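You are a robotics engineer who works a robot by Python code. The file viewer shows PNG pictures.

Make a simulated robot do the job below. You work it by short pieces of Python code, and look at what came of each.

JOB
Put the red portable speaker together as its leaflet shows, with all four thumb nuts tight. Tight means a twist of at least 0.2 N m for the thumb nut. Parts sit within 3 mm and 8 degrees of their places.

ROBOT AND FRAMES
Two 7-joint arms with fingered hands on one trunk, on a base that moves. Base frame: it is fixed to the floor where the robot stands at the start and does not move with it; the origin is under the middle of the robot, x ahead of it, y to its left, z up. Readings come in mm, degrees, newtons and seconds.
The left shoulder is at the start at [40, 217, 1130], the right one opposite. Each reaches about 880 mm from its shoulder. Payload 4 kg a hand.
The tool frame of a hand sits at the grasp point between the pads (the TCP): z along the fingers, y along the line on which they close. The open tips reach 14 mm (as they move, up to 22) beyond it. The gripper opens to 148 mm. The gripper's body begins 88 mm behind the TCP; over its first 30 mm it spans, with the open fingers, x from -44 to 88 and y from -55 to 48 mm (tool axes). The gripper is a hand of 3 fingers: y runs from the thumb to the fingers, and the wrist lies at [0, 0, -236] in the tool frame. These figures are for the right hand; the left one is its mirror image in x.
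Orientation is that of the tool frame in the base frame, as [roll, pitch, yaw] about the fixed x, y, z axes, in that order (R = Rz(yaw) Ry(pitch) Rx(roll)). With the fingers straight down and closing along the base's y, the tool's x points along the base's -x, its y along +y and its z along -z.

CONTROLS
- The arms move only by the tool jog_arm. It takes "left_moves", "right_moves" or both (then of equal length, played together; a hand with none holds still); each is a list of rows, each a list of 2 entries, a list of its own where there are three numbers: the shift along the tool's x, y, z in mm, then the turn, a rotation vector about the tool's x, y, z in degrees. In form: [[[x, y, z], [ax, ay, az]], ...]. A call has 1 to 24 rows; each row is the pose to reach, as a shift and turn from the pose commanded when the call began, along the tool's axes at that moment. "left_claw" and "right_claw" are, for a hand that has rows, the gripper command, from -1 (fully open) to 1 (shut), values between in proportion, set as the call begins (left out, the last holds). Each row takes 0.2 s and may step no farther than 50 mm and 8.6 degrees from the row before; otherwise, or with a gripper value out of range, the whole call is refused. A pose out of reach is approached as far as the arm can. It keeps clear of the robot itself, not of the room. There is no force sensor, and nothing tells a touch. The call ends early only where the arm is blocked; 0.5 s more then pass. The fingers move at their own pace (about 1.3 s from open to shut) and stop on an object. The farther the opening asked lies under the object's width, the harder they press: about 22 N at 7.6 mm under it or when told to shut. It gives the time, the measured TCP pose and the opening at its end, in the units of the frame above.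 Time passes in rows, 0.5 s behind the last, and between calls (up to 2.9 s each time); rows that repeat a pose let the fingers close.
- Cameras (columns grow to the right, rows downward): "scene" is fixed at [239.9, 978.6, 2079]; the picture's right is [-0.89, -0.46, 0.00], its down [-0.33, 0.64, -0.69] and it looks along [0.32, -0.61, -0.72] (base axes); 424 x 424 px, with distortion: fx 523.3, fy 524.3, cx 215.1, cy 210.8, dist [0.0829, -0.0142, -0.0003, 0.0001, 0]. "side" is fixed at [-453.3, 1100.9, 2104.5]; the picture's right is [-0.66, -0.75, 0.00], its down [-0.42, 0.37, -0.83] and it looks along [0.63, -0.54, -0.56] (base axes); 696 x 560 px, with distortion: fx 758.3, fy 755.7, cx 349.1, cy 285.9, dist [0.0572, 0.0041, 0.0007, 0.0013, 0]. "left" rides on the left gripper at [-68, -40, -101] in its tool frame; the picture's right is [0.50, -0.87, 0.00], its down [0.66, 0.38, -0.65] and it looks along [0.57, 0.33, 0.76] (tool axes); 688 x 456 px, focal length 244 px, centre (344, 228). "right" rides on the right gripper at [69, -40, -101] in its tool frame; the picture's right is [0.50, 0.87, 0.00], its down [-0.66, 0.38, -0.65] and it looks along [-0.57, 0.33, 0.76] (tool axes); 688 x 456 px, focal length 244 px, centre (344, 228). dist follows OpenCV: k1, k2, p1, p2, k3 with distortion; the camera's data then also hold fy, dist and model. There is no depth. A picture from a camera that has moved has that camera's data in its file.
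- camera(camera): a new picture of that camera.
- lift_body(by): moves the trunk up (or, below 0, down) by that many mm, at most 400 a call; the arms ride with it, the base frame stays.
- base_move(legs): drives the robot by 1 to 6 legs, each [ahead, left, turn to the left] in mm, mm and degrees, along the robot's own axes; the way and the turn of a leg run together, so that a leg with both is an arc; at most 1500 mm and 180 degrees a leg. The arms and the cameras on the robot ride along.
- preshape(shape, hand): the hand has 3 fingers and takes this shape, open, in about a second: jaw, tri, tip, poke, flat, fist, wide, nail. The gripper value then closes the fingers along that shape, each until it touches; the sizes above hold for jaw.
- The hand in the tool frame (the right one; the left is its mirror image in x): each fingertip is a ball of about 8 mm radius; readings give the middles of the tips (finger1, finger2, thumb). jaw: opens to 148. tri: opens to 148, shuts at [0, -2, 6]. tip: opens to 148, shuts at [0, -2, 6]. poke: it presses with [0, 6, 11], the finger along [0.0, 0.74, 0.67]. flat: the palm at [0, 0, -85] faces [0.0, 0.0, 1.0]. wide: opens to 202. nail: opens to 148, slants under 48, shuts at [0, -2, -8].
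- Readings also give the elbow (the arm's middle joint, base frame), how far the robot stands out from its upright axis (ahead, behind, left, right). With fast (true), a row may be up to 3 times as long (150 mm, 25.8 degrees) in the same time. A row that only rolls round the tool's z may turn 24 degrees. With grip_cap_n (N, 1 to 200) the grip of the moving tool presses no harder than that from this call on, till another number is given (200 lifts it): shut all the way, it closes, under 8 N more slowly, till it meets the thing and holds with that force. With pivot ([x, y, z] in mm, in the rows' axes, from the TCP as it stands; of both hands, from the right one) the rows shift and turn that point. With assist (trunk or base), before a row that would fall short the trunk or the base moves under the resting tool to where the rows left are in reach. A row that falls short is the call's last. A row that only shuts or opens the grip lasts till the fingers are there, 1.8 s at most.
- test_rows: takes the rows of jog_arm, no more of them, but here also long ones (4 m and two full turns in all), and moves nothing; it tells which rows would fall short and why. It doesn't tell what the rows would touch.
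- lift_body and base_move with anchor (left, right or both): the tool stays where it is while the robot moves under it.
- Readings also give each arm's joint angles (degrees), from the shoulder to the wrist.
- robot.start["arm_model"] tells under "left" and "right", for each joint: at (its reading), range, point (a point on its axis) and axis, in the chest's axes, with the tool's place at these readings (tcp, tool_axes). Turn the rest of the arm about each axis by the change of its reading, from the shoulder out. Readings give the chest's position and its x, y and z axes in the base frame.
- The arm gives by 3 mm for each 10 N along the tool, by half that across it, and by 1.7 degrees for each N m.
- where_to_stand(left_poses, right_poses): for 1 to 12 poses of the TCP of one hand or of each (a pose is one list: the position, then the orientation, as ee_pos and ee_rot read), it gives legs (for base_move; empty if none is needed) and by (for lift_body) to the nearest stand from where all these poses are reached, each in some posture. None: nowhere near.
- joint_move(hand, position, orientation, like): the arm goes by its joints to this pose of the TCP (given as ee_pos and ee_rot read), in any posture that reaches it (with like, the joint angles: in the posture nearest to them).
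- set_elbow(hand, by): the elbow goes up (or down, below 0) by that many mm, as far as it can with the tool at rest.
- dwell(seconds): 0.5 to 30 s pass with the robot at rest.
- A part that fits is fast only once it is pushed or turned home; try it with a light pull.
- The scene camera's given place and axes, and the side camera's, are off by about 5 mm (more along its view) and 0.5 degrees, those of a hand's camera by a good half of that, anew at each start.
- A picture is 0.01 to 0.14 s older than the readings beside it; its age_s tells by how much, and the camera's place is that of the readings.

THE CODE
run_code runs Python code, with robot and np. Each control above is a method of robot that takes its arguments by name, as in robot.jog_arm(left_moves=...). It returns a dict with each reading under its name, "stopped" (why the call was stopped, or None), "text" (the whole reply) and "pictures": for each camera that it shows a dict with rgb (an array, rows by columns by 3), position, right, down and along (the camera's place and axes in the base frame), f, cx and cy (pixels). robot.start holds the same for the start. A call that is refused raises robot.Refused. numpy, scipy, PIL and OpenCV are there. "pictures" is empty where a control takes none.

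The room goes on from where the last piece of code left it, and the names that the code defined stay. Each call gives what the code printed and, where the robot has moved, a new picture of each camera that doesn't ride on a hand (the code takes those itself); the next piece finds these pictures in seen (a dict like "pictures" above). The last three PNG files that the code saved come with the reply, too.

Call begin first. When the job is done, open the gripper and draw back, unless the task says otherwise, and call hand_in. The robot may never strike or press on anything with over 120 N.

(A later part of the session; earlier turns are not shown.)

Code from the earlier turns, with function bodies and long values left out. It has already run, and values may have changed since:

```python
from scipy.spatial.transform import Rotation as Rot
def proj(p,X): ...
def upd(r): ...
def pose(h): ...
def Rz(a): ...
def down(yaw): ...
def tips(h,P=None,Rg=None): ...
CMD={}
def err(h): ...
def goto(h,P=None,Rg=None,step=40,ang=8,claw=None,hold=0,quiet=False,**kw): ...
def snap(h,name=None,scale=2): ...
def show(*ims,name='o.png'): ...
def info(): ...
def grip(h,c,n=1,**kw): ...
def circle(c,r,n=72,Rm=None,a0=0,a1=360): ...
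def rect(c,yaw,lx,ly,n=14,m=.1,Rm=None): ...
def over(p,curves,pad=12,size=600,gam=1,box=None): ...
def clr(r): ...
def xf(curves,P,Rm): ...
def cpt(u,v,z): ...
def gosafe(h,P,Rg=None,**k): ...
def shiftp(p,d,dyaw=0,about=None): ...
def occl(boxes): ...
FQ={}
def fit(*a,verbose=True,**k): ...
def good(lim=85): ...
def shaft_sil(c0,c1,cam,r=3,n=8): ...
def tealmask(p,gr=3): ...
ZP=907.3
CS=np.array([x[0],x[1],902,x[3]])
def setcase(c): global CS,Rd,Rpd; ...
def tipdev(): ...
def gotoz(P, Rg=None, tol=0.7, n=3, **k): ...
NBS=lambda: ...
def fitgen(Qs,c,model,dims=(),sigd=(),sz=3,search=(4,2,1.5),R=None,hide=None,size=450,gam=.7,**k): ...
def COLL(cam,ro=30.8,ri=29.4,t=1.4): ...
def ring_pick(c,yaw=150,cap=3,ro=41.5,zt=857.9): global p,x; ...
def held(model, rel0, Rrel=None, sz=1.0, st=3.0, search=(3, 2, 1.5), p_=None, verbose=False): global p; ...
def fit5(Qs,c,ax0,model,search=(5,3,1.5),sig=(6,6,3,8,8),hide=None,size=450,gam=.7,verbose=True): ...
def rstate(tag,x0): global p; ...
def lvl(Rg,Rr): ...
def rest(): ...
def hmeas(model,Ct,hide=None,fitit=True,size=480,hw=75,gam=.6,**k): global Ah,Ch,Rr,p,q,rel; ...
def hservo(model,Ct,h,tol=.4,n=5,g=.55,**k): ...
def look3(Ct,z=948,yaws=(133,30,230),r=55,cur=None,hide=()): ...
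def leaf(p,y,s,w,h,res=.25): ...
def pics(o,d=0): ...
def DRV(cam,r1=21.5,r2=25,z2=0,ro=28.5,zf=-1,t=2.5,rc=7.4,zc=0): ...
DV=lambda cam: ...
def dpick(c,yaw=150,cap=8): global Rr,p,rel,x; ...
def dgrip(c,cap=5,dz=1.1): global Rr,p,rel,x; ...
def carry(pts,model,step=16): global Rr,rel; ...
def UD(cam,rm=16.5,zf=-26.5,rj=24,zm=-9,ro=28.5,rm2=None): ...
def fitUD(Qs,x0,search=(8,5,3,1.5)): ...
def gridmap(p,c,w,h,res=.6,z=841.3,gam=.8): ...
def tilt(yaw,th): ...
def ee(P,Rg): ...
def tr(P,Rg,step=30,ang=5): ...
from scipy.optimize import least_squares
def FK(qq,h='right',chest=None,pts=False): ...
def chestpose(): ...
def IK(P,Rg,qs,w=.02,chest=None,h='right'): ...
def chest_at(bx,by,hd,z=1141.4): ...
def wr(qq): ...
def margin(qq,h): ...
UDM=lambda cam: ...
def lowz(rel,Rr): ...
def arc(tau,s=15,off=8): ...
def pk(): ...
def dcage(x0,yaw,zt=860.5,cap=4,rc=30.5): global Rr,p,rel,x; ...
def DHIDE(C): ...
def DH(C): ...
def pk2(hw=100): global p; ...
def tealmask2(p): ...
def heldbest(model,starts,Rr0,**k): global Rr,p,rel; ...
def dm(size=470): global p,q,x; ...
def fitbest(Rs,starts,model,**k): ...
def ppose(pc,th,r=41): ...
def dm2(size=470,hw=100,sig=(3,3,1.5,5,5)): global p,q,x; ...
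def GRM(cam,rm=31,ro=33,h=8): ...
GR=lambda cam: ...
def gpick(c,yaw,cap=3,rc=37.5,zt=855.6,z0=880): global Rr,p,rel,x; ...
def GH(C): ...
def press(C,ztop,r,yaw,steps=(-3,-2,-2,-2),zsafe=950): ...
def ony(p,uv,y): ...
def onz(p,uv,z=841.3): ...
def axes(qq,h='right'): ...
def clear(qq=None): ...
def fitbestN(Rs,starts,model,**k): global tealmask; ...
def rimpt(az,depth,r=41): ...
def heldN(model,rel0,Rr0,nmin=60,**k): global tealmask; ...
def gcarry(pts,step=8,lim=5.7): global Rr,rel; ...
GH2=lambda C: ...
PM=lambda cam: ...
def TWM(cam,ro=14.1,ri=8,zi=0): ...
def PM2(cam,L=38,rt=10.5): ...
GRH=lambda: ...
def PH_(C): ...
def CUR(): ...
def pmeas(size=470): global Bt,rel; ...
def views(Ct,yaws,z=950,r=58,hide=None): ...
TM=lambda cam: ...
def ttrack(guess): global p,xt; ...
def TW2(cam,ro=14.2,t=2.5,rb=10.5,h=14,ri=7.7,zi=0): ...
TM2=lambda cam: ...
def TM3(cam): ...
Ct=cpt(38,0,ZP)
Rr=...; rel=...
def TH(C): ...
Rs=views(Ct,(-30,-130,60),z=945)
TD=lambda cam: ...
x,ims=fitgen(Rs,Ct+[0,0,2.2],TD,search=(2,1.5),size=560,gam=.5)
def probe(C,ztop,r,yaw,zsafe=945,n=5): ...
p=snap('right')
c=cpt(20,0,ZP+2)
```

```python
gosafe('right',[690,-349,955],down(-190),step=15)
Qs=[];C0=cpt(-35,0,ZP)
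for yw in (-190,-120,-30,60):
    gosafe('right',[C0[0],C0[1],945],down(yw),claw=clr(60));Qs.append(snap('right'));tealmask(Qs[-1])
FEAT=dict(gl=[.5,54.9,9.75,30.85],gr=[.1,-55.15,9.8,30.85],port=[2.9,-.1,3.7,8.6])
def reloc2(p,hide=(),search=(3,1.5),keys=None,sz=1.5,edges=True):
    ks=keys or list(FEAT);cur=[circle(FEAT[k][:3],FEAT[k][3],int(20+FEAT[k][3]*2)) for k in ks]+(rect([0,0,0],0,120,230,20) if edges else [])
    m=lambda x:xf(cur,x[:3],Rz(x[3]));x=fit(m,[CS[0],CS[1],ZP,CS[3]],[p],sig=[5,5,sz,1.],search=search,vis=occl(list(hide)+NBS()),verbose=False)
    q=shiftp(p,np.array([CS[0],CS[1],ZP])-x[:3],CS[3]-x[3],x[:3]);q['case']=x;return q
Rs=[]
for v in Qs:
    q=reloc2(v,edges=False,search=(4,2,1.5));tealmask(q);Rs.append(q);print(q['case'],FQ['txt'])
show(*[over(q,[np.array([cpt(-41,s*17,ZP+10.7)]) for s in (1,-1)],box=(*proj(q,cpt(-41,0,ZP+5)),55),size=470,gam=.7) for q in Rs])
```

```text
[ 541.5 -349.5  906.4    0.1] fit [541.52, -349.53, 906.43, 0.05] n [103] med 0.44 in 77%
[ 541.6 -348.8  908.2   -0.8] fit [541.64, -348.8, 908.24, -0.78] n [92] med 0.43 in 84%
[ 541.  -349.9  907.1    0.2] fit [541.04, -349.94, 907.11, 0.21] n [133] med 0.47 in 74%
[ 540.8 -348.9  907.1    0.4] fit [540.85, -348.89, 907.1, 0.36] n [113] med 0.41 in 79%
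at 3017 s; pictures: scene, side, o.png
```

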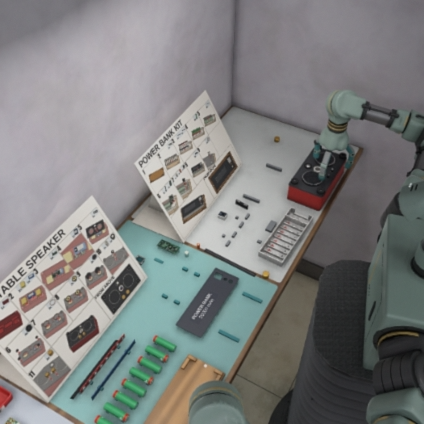

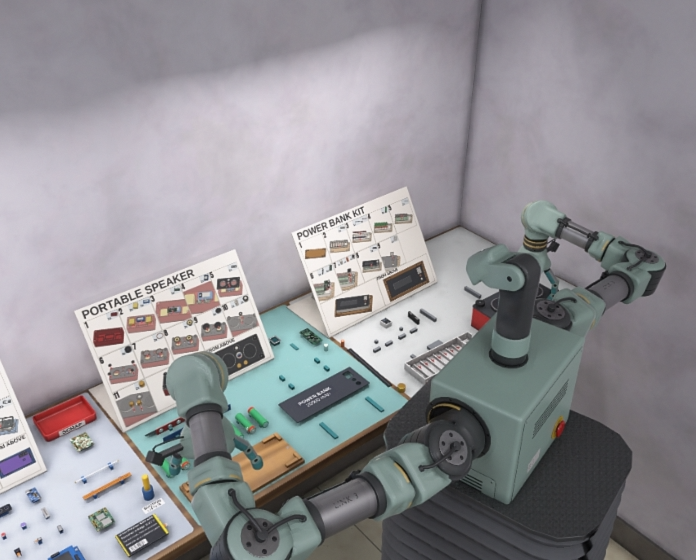

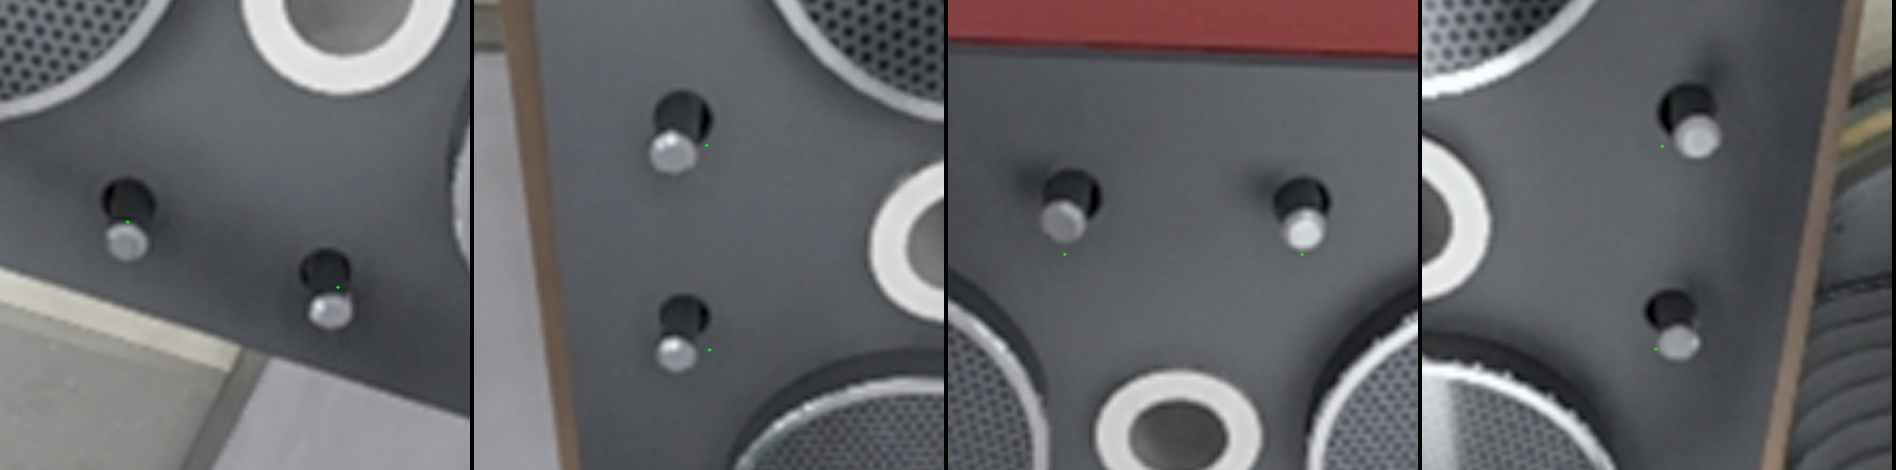

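```python
CS0=CS.copy()
def refind2(p,hide=(),rng=(-6,-3,0,3),**k):
    best=None;c0=CS.copy()
    for dx in rng:
        for dy in (-2,0,2):
            setcase([c0[0]+dx,c0[1]+dy,0,c0[3]]);q=reloc2(p,hide,**k);sc=FQ['in']*int(FQ['txt'].split(' n [')[1].split(']')[0])
            if best is None or sc>best[0]: best=(sc,q['case'],FQ['txt'])
    setcase([c0[0],c0[1],0,c0[3]]);print(best[2]);return best[1]
cs=[refind2(v,edges=False,search=(3,1.5)) for v in Qs];print(np.mean(cs,0))
```

```text
fit [538.45, -350.86, 907.6, -0.56] n [152] med 0.21 in 89%
fit [536.25, -350.91, 907.11, -1.74] n [188] med 0.11 in 100%
fit [536.54, -350.61, 907.09, -1.65] n [192] med 0.10 in 99%
fit [536.35, -350.79, 907.48, -1.67] n [184] med 0.12 in 100%
[ 536.9 -350.8  907.3   -1.4]
at 3017 s; pictures: none, as the robot has not moved
```

```python
setcase([536.35,-350.8,0,-1.68]);Rs=[]
for v in Qs:
    q=reloc2(v,edges=False,search=(3,1.5));tealmask(q);Rs.append(q);print(q['case'],FQ['txt'])
SH={};ims=[]
for s in (1,-1):
    x,im=fitgen(Rs,cpt(-41,s*17,ZP+10.7),lambda cam,r=3:[circle([0,0,0],r,24)],dims=[3],sigd=[.5],search=(4,2,1.5),size=230);ims+=im
    SH[s]=Rz(CS[3]).T@(x[:3]-cpt(0,0,ZP));print(SH[s].round(2).tolist())
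show(*ims)
```

```text
[ 537.4 -350.8  907.4   -1.7] fit [537.38, -350.8, 907.37, -1.71] n [171] med 0.12 in 98%
[ 536.2 -350.9  907.1   -1.7] fit [536.24, -350.92, 907.1, -1.75] n [189] med 0.11 in 98%
[ 536.5 -350.6  907.1   -1.7] fit [536.54, -350.61, 907.11, -1.67] n [192] med 0.10 in 99%
[ 536.3 -350.8  907.5   -1.7] fit [536.34, -350.81, 907.49, -1.7] n [183] med 0.11 in 100%
fit [496.22, -333.24, 917.41, 2.97] n [24, 24, 24, 24] med 0.18 in 98%
[-40.62, 16.38, 10.11]
fit [495.2, -367.29, 917.45, 3.0] n [24, 24, 24, 24] med 0.19 in 100%
[-40.64, -17.69, 10.15]
at 3017 s; pictures: o.png
```

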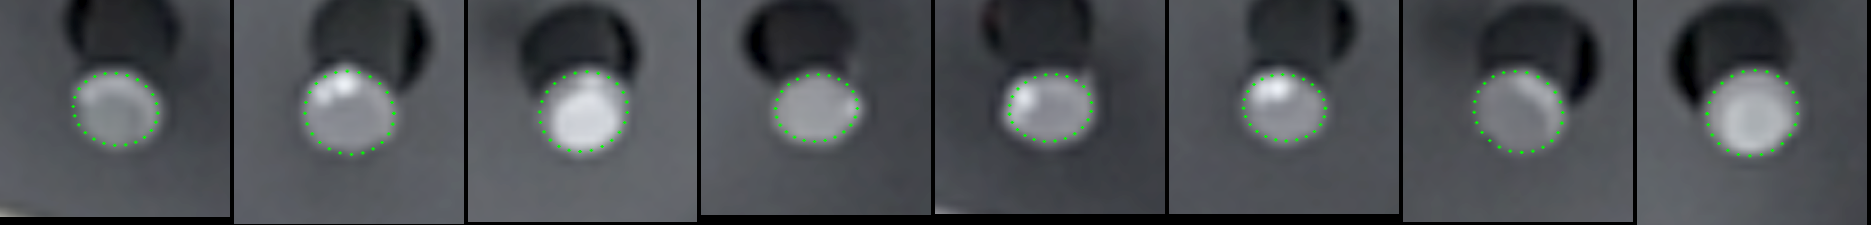

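```python
gosafe('right',[510,-300,975],down(30));gosafe('right',[540,40,960],down(30));Qs=[]
for yw in (30,-90,150):
    gosafe('right',[527,88,900],down(yw),claw=clr(36));Qs.append(snap('right'))
c=np.array([527,88,852.]);show(*[over(q,[np.array([c])],box=(*proj(q,c),42),size=620,gam=.7) for q in Qs]);info()
```

```text
left [374.4, 700.9, 1086.3] [178.9, 0.1, -66.6] q [131.8, 77.6, -106.3, 113.5, -125.9, 141.1, -7.1] el [124.2, 782.6, 1223.2] open 147.6
right [527.3, 88.4, 900.9] [179.9, 0.0, -29.9] q [69.2, 47.4, -68.8, 134.8, 131.2, -130.6, -95.1] el [530.4, -185.0, 1076.1] open 56.4
[137.0, 198.2, 13.3] [462.0, 276.0, 638.0, 538.0] [139.3, 200.9, 1159.3]
at 3037 s; pictures: scene, side, o.png
```

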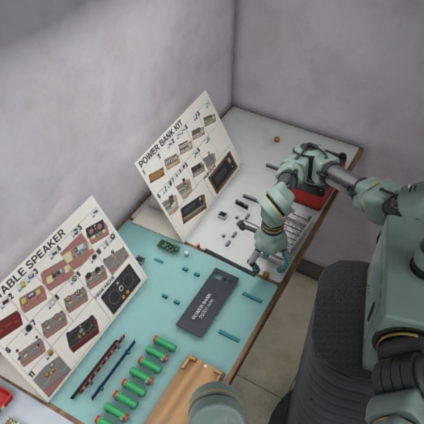

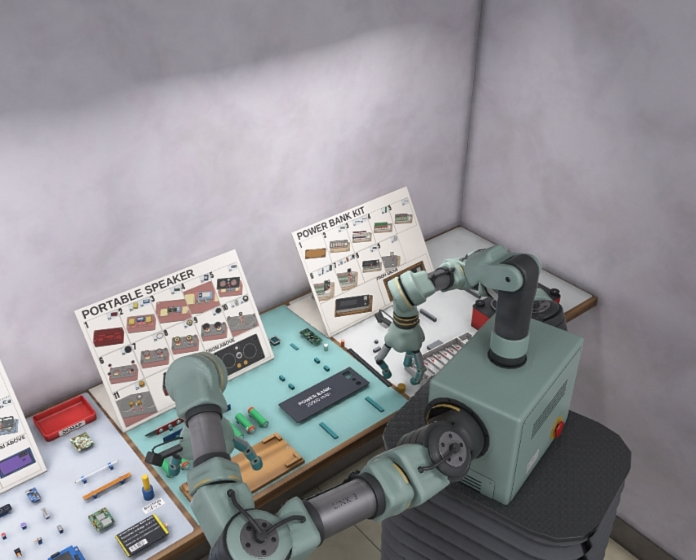

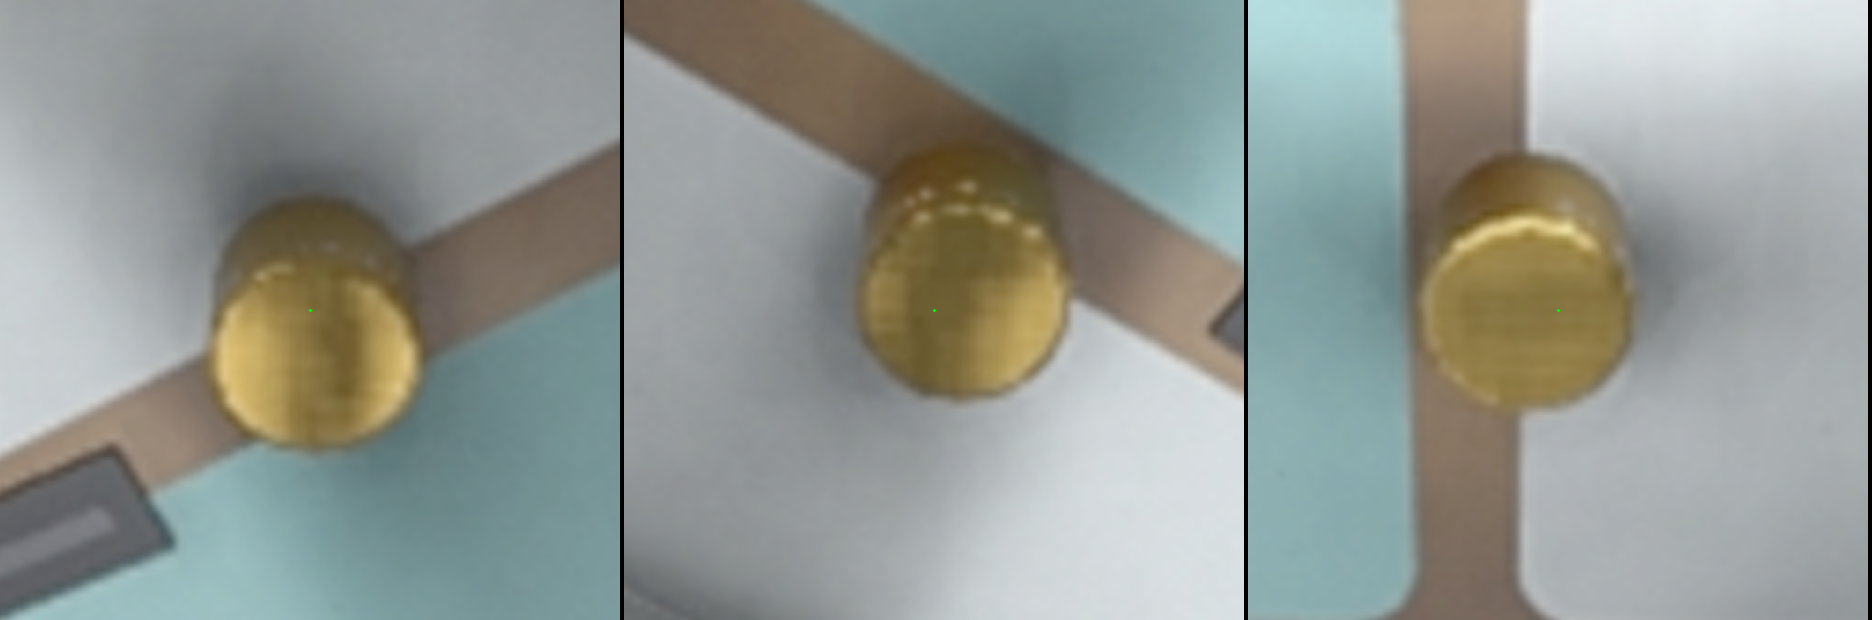

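```python
def KN(cam,r=10,h=16):
    a=np.degrees(np.arctan2(cam[1],cam[0]))
    return [circle([0,0,0],r,30,a0=a+85,a1=a+275),circle([0,0,-h],r,24,a0=a-75,a1=a+75)]+shaft_sil(np.array([0,0,-1.5]),np.array([0,0,-h+.5]),np.array(cam),r,6)
x,ims=fitgen(Qs,[527.5,91,856.5],KN,dims=[10,16],sigd=[1,2],search=(6,3,1.5),size=600);x,ims=fitgen(Qs,x[:3],KN,dims=list(x[3:]),sigd=[1,2],search=(2,1.5),size=600);show(*ims);XK=x.copy()
```

```text
fit [528.15, 90.89, 856.11, 9.56, 15.45] n [66, 60, 65] med 0.26 in 96%
fit [528.14, 90.88, 855.99, 9.6, 15.22] n [66, 60, 65] med 0.25 in 97%
at 3037 s; pictures: o.png
```

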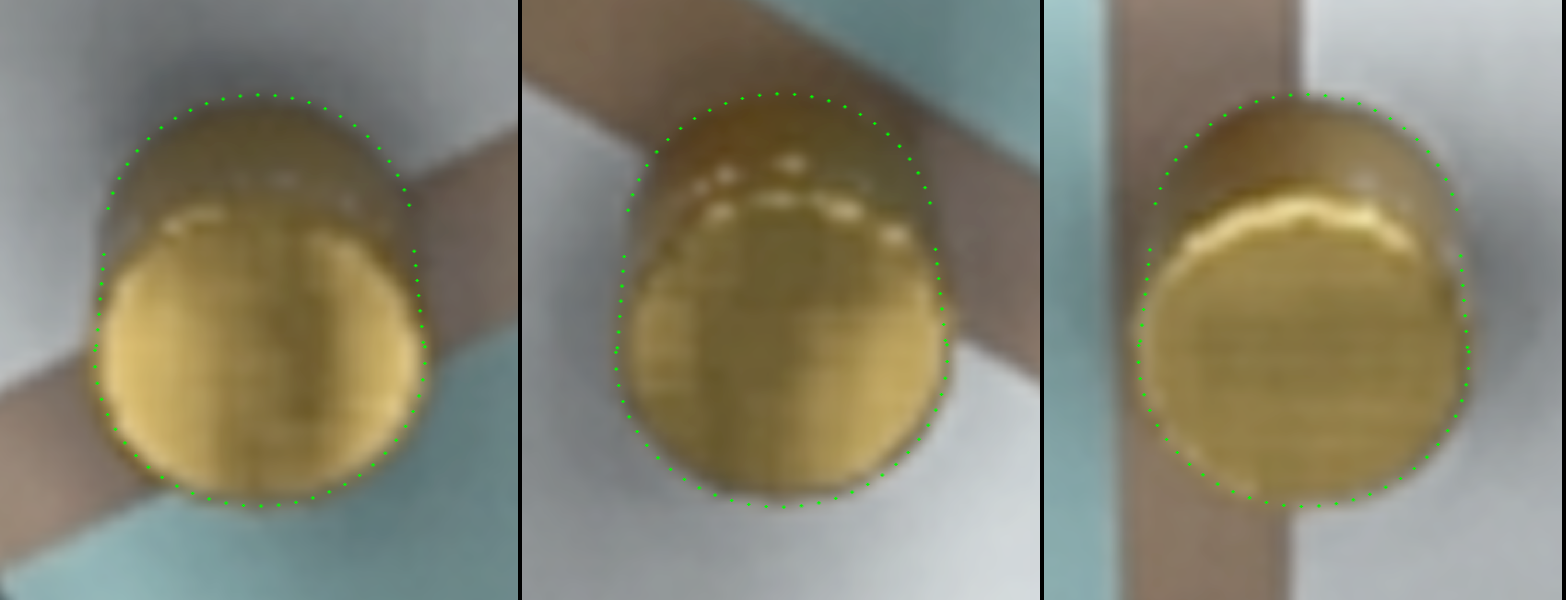

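```python
KM=lambda cam:KN(cam,9.7,15.4)
def kpick(c,yaw):
    global p,x,rel,Rr
    gosafe('right',[c[0],c[1],900],down(yaw),claw=clr(25));grip('right',clr(25),2,grip_cap_n=8)
    gotoz([c[0],c[1],876],step=8);p=snap('right');x,ims=fitgen([p],c,KM,sz=.15,search=(3,1.5));good(85)
    gotoz([x[0],x[1],c[2]+.8],step=4,tol=.5)
    p=snap('right');x,ims=fitgen([p],x,KM,sz=.15,search=(2,1.5));d=x[:3]-p['T'][0];print(d,tips('right')[:,2])
    if np.abs(d[:2]).max()>.7: goto('right',CMD['right'][0]+[d[0]*.6,d[1]*.6,0],quiet=True)
    P,Rt=pose('right');r0=Rt.T@(x[:3]-P)
    grip('right',clr(12.5),6,grip_cap_n=8);print(tipdev(),r0)
    rel,Rr,im0=held(KM,np.array([0,.5,r0[2]]),verbose=True,sz=.2,st=1.5,search=(3,2,1.5))
    goto('right',CMD['right'][0]+[0,0,6],step=2.5);rel,Rr,im=held(KM,rel,Rr,verbose=True,sz=.3,st=1.5)
    upd(robot.dwell(seconds=2));rel,Rr,im2=held(KM,rel,Rr,verbose=True,sz=.3,st=1.5);show(im0,im,im2)
kpick(XK[:3]+[0,0,.2],30)
```

```text
fit [527.53, 90.24, 856.16] n [64] med 0.39 in 83%
Traceback (most recent call last):
  File "code418", line 14, in <module>
    kpick(XK[:3]+[0,0,.2],30)
    ~~~~~^^^^^^^^^^^^^^^^^^^^
  File "code418", line 5, in kpick
    gotoz([c[0],c[1],876],step=8);p=snap('right');x,ims=fitgen([p],c,KM,sz=.15,search=(3,1.5));good(85)
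                                                                                               ~~~~^^^^
  File "code98", line 11, in good
    if FQ['in']<lim: raise RuntimeError('poor fit '+FQ['txt'])
                     ^^^^^^^^^^^^^^^^^^^^^^^^^^^^^^^^^^^^^^^^^
RuntimeError: poor fit fit [527.53, 90.24, 856.16] n [64] med 0.39 in 83%
at 3043 s; pictures: scene, side
```

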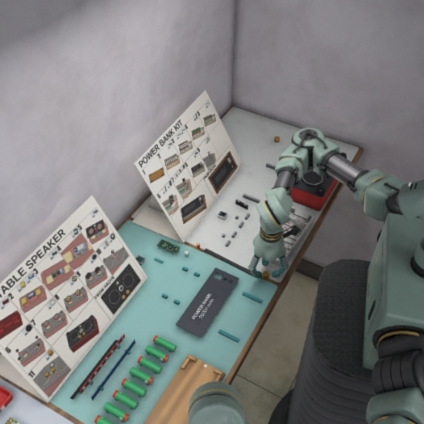

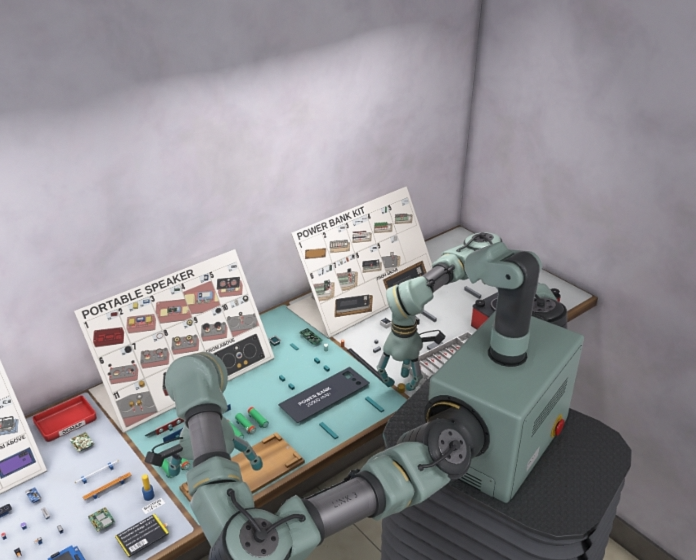

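```python
def kpick(c,yaw):
    global p,x,rel,Rr
    gosafe('right',[c[0],c[1],890],down(yaw),claw=clr(25));grip('right',clr(25),2,grip_cap_n=8)
    gotoz([c[0],c[1],876],step=8);p=snap('right');x,ims=fitgen([p],c,KM,sz=.15,search=(3,1.5));good(75);assert np.linalg.norm(x[:2]-c[:2])<2
    gotoz([x[0],x[1],c[2]+.8],step=4,tol=.5)
    p=snap('right');x,ims=fitgen([p],x,KM,sz=.15,search=(2,1.5));d=x[:3]-p['T'][0];print(d,tips('right')[:,2])
    if np.abs(d[:2]).max()>.7: goto('right',CMD['right'][0]+[d[0]*.6,d[1]*.6,0],quiet=True)
    P,Rt=pose('right');r0=Rt.T@(x[:3]-P)
    grip('right',clr(12.5),6,grip_cap_n=8);print(tipdev(),r0)
    rel,Rr,im0=held(KM,np.array([0,.5,r0[2]]),verbose=True,sz=.2,st=1.5,search=(3,2,1.5))
    goto('right',CMD['right'][0]+[0,0,6],step=2.5);rel,Rr,im=held(KM,rel,Rr,verbose=True,sz=.3,st=1.5)
    upd(robot.dwell(seconds=2));rel,Rr,im2=held(KM,rel,Rr,verbose=True,sz=.3,st=1.5);show(im0,im,im2)
kpick(XK[:3]+[0,0,.2],30)
```

```text
fit [527.97, 90.21, 856.17] n [63] med 0.34 in 92%
fit [528.32, 90.55, 856.14] n [59] med 0.30 in 98%
[-0.  1. -1.] [850.8 850.8 851. ]
(array([0.7, 1. , 0.1]), array([15.4, 16.3, 13.1]), array([6.1, 5.3, 5.1])) [0.6 1.7 0.6]
rel [-0.88, 2.52, 0.57] tilt(world x,y) [-0.7  0.1] [32] med 0.26 in 100% [15.4 16.3 13.1]
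rel [-0.71, 2.48, 0.59] tilt(world x,y) [-0.7  0.1] [30] med 0.12 in 100% [15.4 15.9 13.2]
rel [-1.08, 2.57, 0.62] tilt(world x,y) [-0.6 -0.1] [30] med 0.18 in 100% [14.5 16.8 13.2]
at 3054 s; pictures: scene, side, o.png
```

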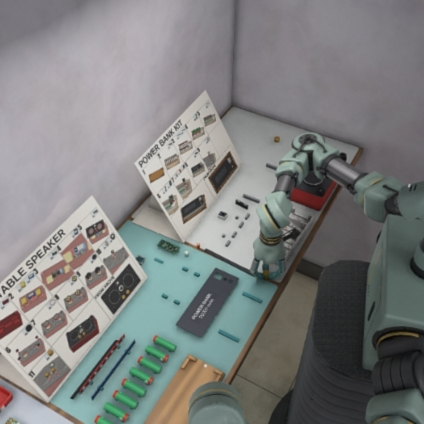

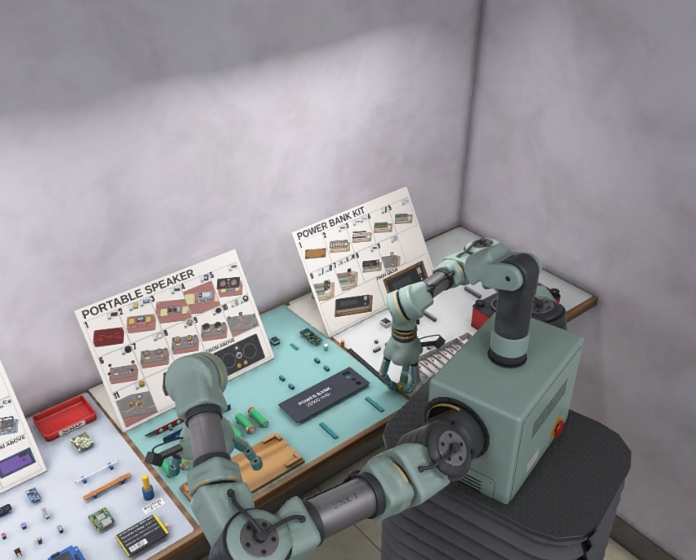

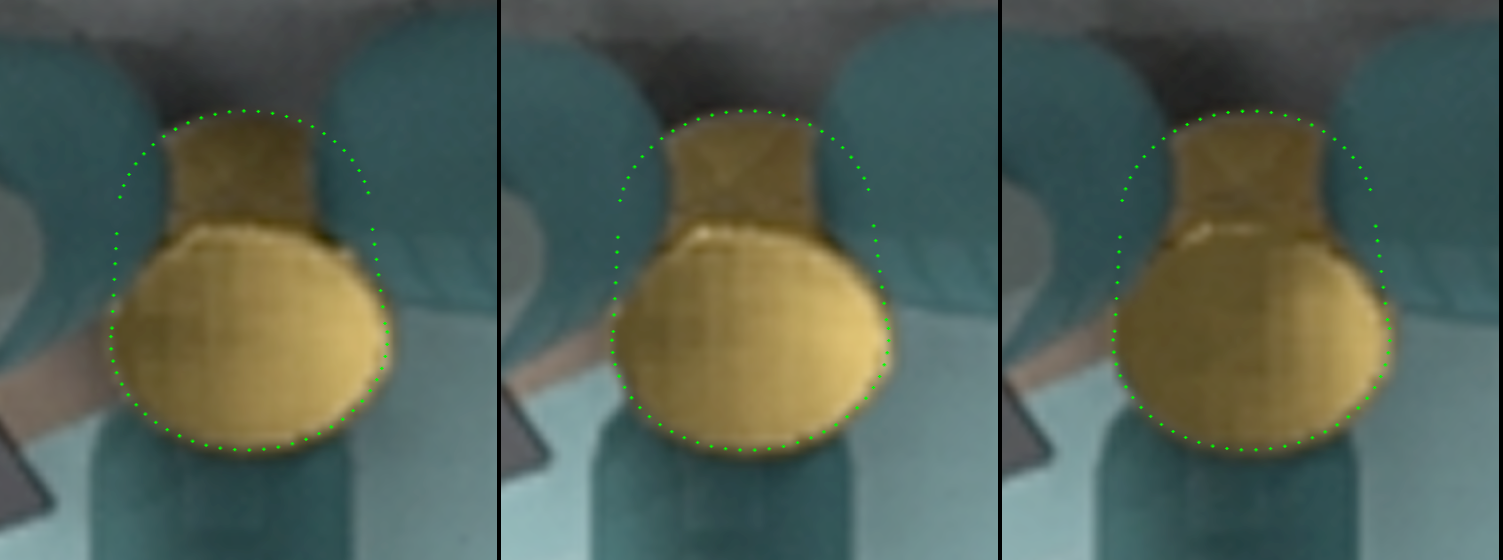

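```python
def KV(cam,r=9.7,h=15.4):
    a=np.degrees(np.arctan2(cam[1],cam[0]))
    return [circle([0,0,0],r,44,a0=a+78,a1=a+282),circle([0,0,-h],r,14,a0=a-26,a1=a+26)]
def KH(C): return [(C,np.eye(3),[-10,-10,-16],[10,10,.5])]
KON=[]
def kmeas(s,size=560,fitit=True,hw=62):
    global rel,Rr,p,q,Ch,Ah,Bt,dK
    if fitit: rel,Rr,_,ok=heldN(KV,rel,Rr,nmin=35,sz=.05,st=1,search=(2,1.2));assert ok or FQ['in']>85
    else: p=snap('right')
    tealmask(p);P,Rt=p['T'];q=reloc2(p,KH(P+Rt@rel)+KON,edges=False,sz=.7);P,Rt=q['T'];Ch=P+Rt@rel;Ah=(Rt@Rr)[:,2];Bt=Ch-Ah*15.4
    S=cpt(SH[s][0],SH[s][1],ZP+10.8);dK=Bt-S
    print('   bottom-shafttop',dK.round(2).tolist(),'| case',q['case']-[CS[0],CS[1],ZP,CS[3]],FQ['txt'].split(' n ')[1],'err',err('right')[0])
    return over(q,xf(KV((Rt@Rr).T@(q['position']-Ch)),Ch,Rt@Rr)+[circle(cpt(SH[k][0],SH[k][1],ZP+10.1),3,16) for k in (1,-1)],box=(*proj(q,Ch-[0,0,8]),hw),size=size,gam=.6)
S=cpt(SH[1][0],SH[1][1],ZP)
for P,yw in (([545,80,895],20),([560,-150,900],-20),([545,-190,950],-35),([S[0]+2,S[1]-1,950],-50)):
    gosafe('right',P,down(yw),step=14);rel,Rr,im,ok=heldN(KV,rel,Rr,nmin=35,sz=.05,st=1,search=(2,1.2));assert FQ['in']>80
show(im,kmeas(1,700));info()
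```

```text
rel [-1.56, 2.93, 0.62] tilt(world x,y) [-0.9 -0.4] [19] med 0.18 in 100% [14.5 17.4 13.2]
rel [-2.22, 3.45, 0.62] tilt(world x,y) [-0.6  0.3] [25] med 0.12 in 100% [15.4 17.8 13.2]
rel [-1.93, 3.36, 0.62] tilt(world x,y) [-0.6  0.4] [27] med 0.11 in 100% [15.3 17.8 13.2]
rel [-2.32, 3.34, 0.61] tilt(world x,y) [-0.5  0.5] [23] med 0.27 in 100% [14.2 17.4 13.7]
rel [-2.23, 3.38, 0.61] tilt(world x,y) [-0.4  0.4] [22] med 0.25 in 100% [14.2 17.4 13.7]
   bottom-shafttop [5.95, -0.78, 14.83] | case [-0.3  0.2  0.6 -0.1] [88] med 0.07 in 98% err [-0.9 -0.7 -0.7]
left [373.4, 699.9, 1087.4] [178.9, 0.2, -66.6] q [131.9, 77.3, -106.5, 113.1, -125.9, 141.2, -7.3] el [129.1, 780.5, 1223.5] open 147.6
right [497.3, -334.9, 949.3] [-179.9, -0.1, 130.2] q [85.0, 109.3, -81.7, 108.6, 130.1, -113.5, 10.1] el [219.0, -368.1, 1170.0] open 15.0
[137.0, 198.2, 13.3] [439.0, 276.0, 636.0, 665.0] [137.3, 200.3, 1158.9]
at 3066 s; pictures: scene, side, o.png
```

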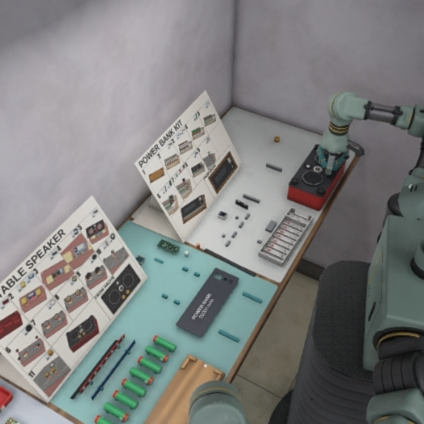

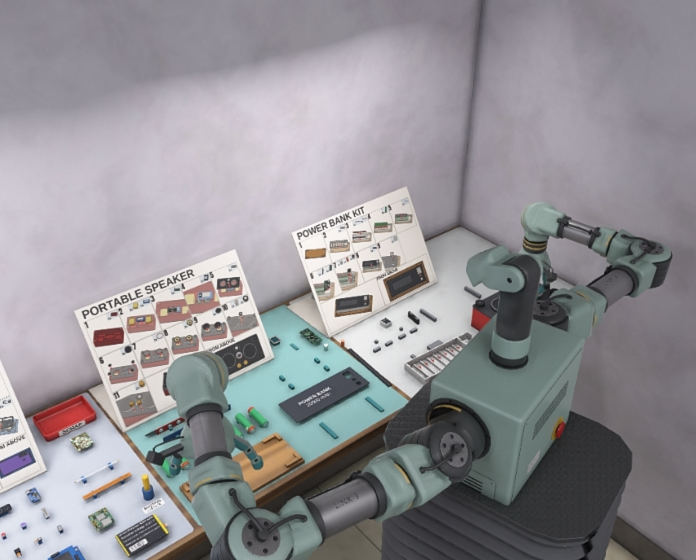

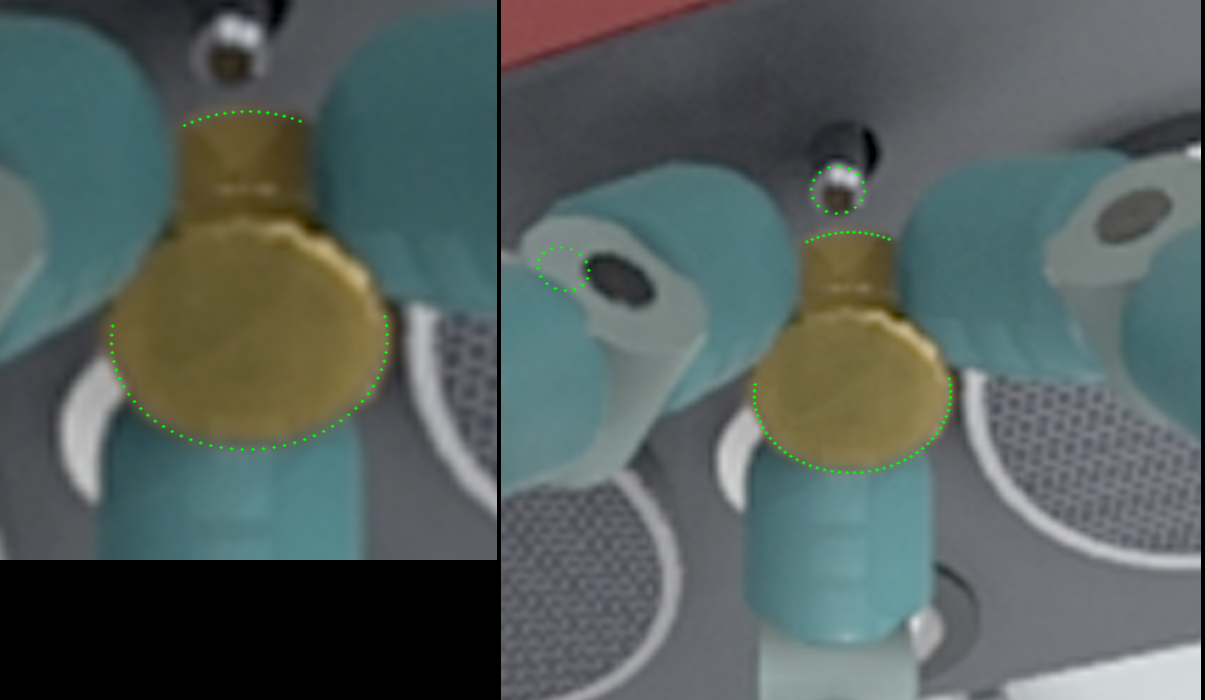

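```python
from scipy.ndimage import map_coordinates
def goldfit(p,rel0,Rr0,sz=.15,st=1.5,r=9.7,h=15.4,it=4):
    P,Rt=p['T'];im=p['rgb'].astype(float);g=(im[...,0]-im[...,2])/(im.sum(2)/3+25)
    c=P+Rt@rel0;R0=Rt@Rr0;cur=KV(R0.T@(p['position']-c),r,h);RR=lambda x:Rot.from_rotvec(np.radians([x[3],x[4],0])).as_matrix()@R0
    x=np.r_[c,0,0];x0=x.copy();ts=np.arange(-3.5,3.51,.1)
    for i in range(it):
        obs=[];U=[proj(p,m) for m in xf(cur,x[:3],RR(x))];cen=proj(p,x[:3]-RR(x)[:,2]*h/2)
        for u in U:
            t=np.gradient(u,axis=0);n=np.c_[t[:,1],-t[:,0]];n/=np.linalg.norm(n,axis=1)[:,None];n*=np.sign(((u-cen)*n).sum(1))[:,None]
            S=u[:,None]+ts[None,:,None]*n[:,None];v=map_coordinates(g,[S[...,1],S[...,0]],order=1);a=v[:,:8].mean(1);b=v[:,-8:].mean(1)
            o=((np.clip((v-b[:,None])/np.maximum(a-b,1e-3)[:,None],0,1)).sum(1))*.1-3.55
            obs.append((u+o[:,None]*n,n,(a-b>.25)))
        def f(y):
            U=[proj(p,m) for m in xf(cur,y[:3],RR(y))]
            return np.r_[np.concatenate([(((u-o)*n).sum(1)-y5)[k] for u,(o,n,k) in zip(U,obs) for y5 in [y[5]]])/.35,(y[2]-x0[2])/sz,y[3]/st,y[4]/st,y[5]/.5]
        s=least_squares(f,np.r_[x[:5],0],loss='soft_l1');x=s.x
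    res=s.fun[:-4]*.35;return Rt.T@(x[:3]-P),Rt.T@RR(x),len(res),float(np.median(np.abs(res))),x[5]
def kmeas(s,size=560,hw=62,sz=.05):
    global rel,Rr,p,q,Ch,Ah,Bt,dK
    p=snap('right');rel,Rr,n,med,bias=goldfit(p,rel,Rr,sz=sz)
    tealmask(p);P,Rt=p['T'];q=reloc2(p,KH(P+Rt@rel)+KON,edges=False,sz=.7);P,Rt=q['T'];Ch=P+Rt@rel;Ah=(Rt@Rr)[:,2];Bt=Ch-Ah*15.4
    S=cpt(SH[s][0],SH[s][1],ZP+10.8);dK=Bt-S
    print('bottom-shafttop',dK.round(2).tolist(),'rel',rel.round(2).tolist(),'tilt',np.degrees(Ah[:2]),'n %d med %.2f b %.2f'%(n,med,bias),'| case',q['case']-[CS[0],CS[1],ZP,CS[3]],FQ['txt'].split(' n ')[1],'err',err('right')[0],tipdev()[1])
    return over(q,xf(KV((Rt@Rr).T@(q['position']-Ch)),Ch,Rt@Rr)+[circle(cpt(SH[k][0],SH[k][1],ZP+10.1),3,16) for k in (1,-1)],box=(*proj(q,Ch-[0,0,8]),hw),size=size,gam=.6)
def kservo(s,hh,tol=.3,n=6):
    for i in range(n):
        im=kmeas(s);d=np.array([0,0,hh])-dK
        if (np.linalg.norm(d[:2])<tol and abs(d[2])<.9) or i==n-1: break
        goto('right',CMD['right'][0]+d*np.where(np.abs(d)>2.5,.85,.55),step=4,quiet=True)
    return im
a=kmeas(1);b=kservo(1,8,tol=.6,n=3);show(a,b)
```

```text
bottom-shafttop [6.6, -1.09, 14.98] rel [-1.16, 2.54, 0.62] tilt [-7.8  2.6] n 60 med 0.20 b -0.27 | case [-0.3  0.2  0.6 -0.1] [90] med 0.08 in 96% err [-0.9 -0.7 -0.7] [14.2 17.4 13.7]
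bottom-shafttop [6.66, -1.19, 15.03] rel [-1.02, 2.47, 0.62] tilt [-8.6  3.2] n 60 med 0.19 b -0.32 | case [-0.3  0.2  0.6 -0.1] [89] med 0.07 in 97% err [-0.9 -0.7 -0.7] [14.2 17.4 13.7]
bottom-shafttop [1.04, -1.17, 9.94] rel [-1.03, 2.28, 0.62] tilt [-8.1  2.8] n 60 med 0.19 b -0.51 | case [ 0.2  0.6  0.1 -0. ] [88] med 0.09 in 99% err [-0.2 -0.5 -0.2] [14.2 17.4 13.7]
bottom-shafttop [0.22, 0.41, 8.91] rel [-0.56, 2.49, 0.62] tilt [-8.6  3.5] n 60 med 0.19 b -0.50 | case [-0.5  0.3  0.2  0. ] [83] med 0.09 in 96% err [-1.   0.  -0.2] [15.2 17.4 13.7]
at 3068 s; pictures: scene, side, o.png
```

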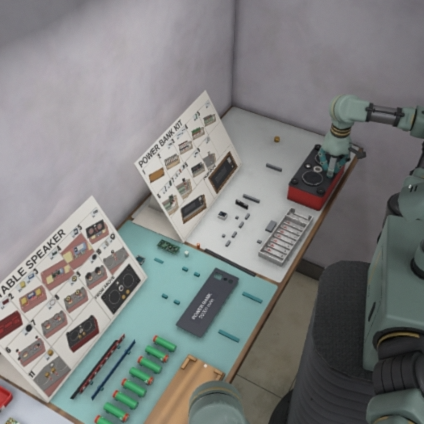

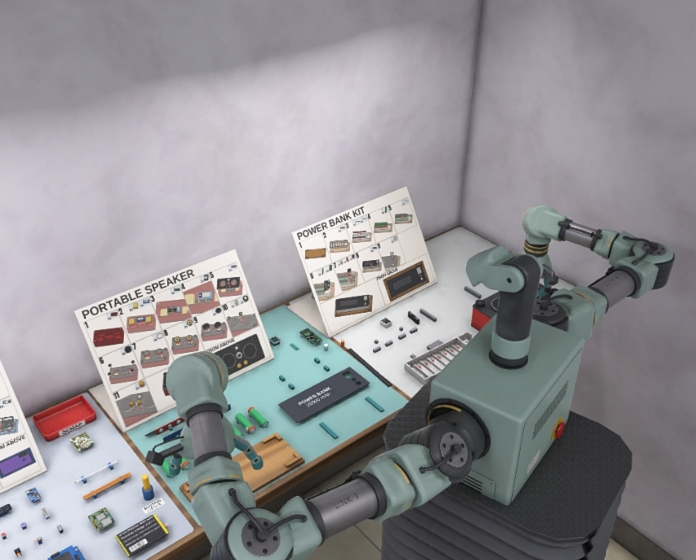

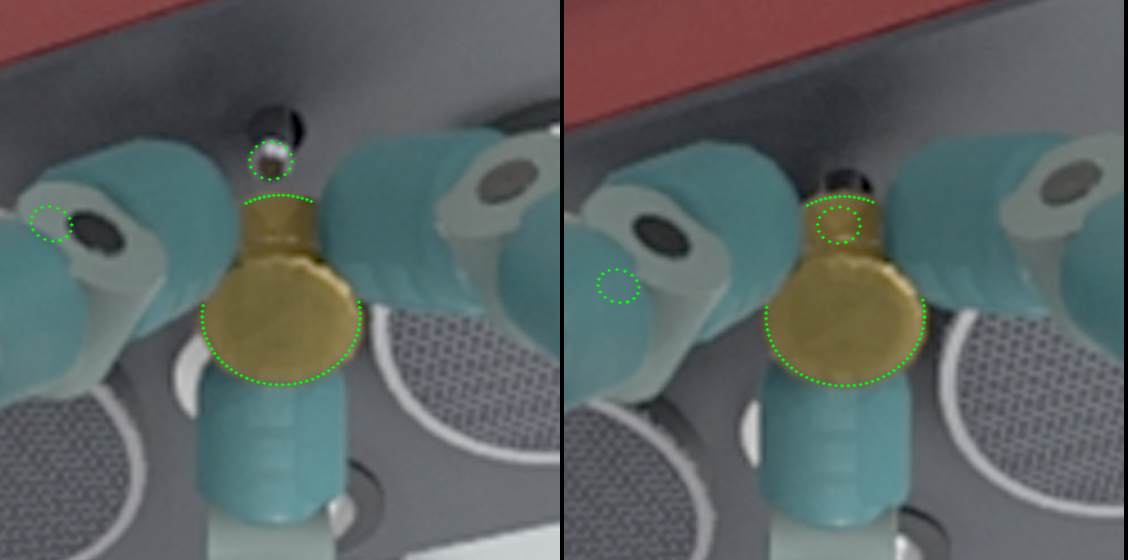

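```python
Rr=pose('right')[1].T@np.eye(3)
def kmeas(s,size=470,hw=62,sz=.05):
    global rel,Rr,p,q,Ch,Ah,Bt,dK
    p=snap('right');rel,_,n,med,bias=goldfit(p,rel,Rr,sz=sz,st=.01)
    tealmask(p);P,Rt=p['T'];q=reloc2(p,KH(P+Rt@rel)+KON,edges=False,sz=.7);P,Rt=q['T'];Ch=P+Rt@rel;Ah=(Rt@Rr)[:,2];Bt=Ch-Ah*15.4
    S=cpt(SH[s][0],SH[s][1],ZP+10.8);dK=Bt-S
    print('bottom-shafttop',dK.round(2).tolist(),'rel',rel.round(2).tolist(),'n %d med %.2f b %.2f'%(n,med,bias),'| case',q['case']-[CS[0],CS[1],ZP,CS[3]],FQ['txt'].split(' n ')[1],'err',err('right')[0],tipdev()[1])
    return over(q,xf(KV((Rt@Rr).T@(q['position']-Ch)),Ch,Rt@Rr)+[circle(cpt(SH[k][0],SH[k][1],ZP+10.1),3,16) for k in (1,-1)],box=(*proj(q,Ch-[0,0,8]),hw),size=size,gam=.6)
ims=[kservo(1,1.5,tol=.3,n=7)]
for dz in (-2,-2,-2):
    goto('right',CMD['right'][0]+[-dK[0]*.5,-dK[1]*.5,dz],step=1,quiet=True);ims.append(kmeas(1))
    if err('right')[0][2]>2.2: break
show(*ims)
```

```text
bottom-shafttop [-0.77, 0.86, 8.7] rel [-1.78, 3.19, 0.62] n 60 med 0.24 b -0.18 | case [-0.5  0.3  0.2  0. ] [83] med 0.10 in 96% err [-1.   0.  -0.2] [15.2 17.4 13.7]
bottom-shafttop [-0.5, 0.53, 2.41] rel [-1.63, 3.34, 0.62] n 60 med 0.24 b -0.20 | case [ 0.3  0.1  0.1 -0.1] [78] med 0.12 in 100% err [-0.4 -0.1  0.5] [15.6 16.8 13.7]
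bottom-shafttop [-0.09, 0.11, 2.0] rel [-1.64, 3.36, 0.62] n 60 med 0.22 b -0.19 | case [ 0.1  0.2  0.1 -0.1] [77] med 0.11 in 100% err [-0.5 -0.3  0.7] [15.6 16.8 13.7]
bottom-shafttop [0.29, 0.25, 0.45] rel [-1.64, 3.37, 0.62] n 60 med 0.26 b -0.21 | case [-0.7  0.4 -0.3 -0.1] [78] med 0.10 in 99% err [-1.4  1.  -0. ] [15.6 16.8 13.7]
bottom-shafttop [-0.47, 0.18, -1.28] rel [-1.78, 3.36, 0.62] n 60 med 0.23 b -0.19 | case [ 0.6 -0.3  0.2 -0. ] [79] med 0.11 in 100% err [-0.7 -1.   2. ] [15.6 16.8 13.7]
bottom-shafttop [0.47, -0.03, -2.56] rel [-2.04, 3.49, 0.62] n 60 med 0.22 b -0.22 | case [-0.5  0.2 -0.3 -0. ] [80] med 0.08 in 100% err [-2.4 -0.2  1.7] [15.6 16.8 13.7]
at 3072 s; pictures: scene, side, o.png
```

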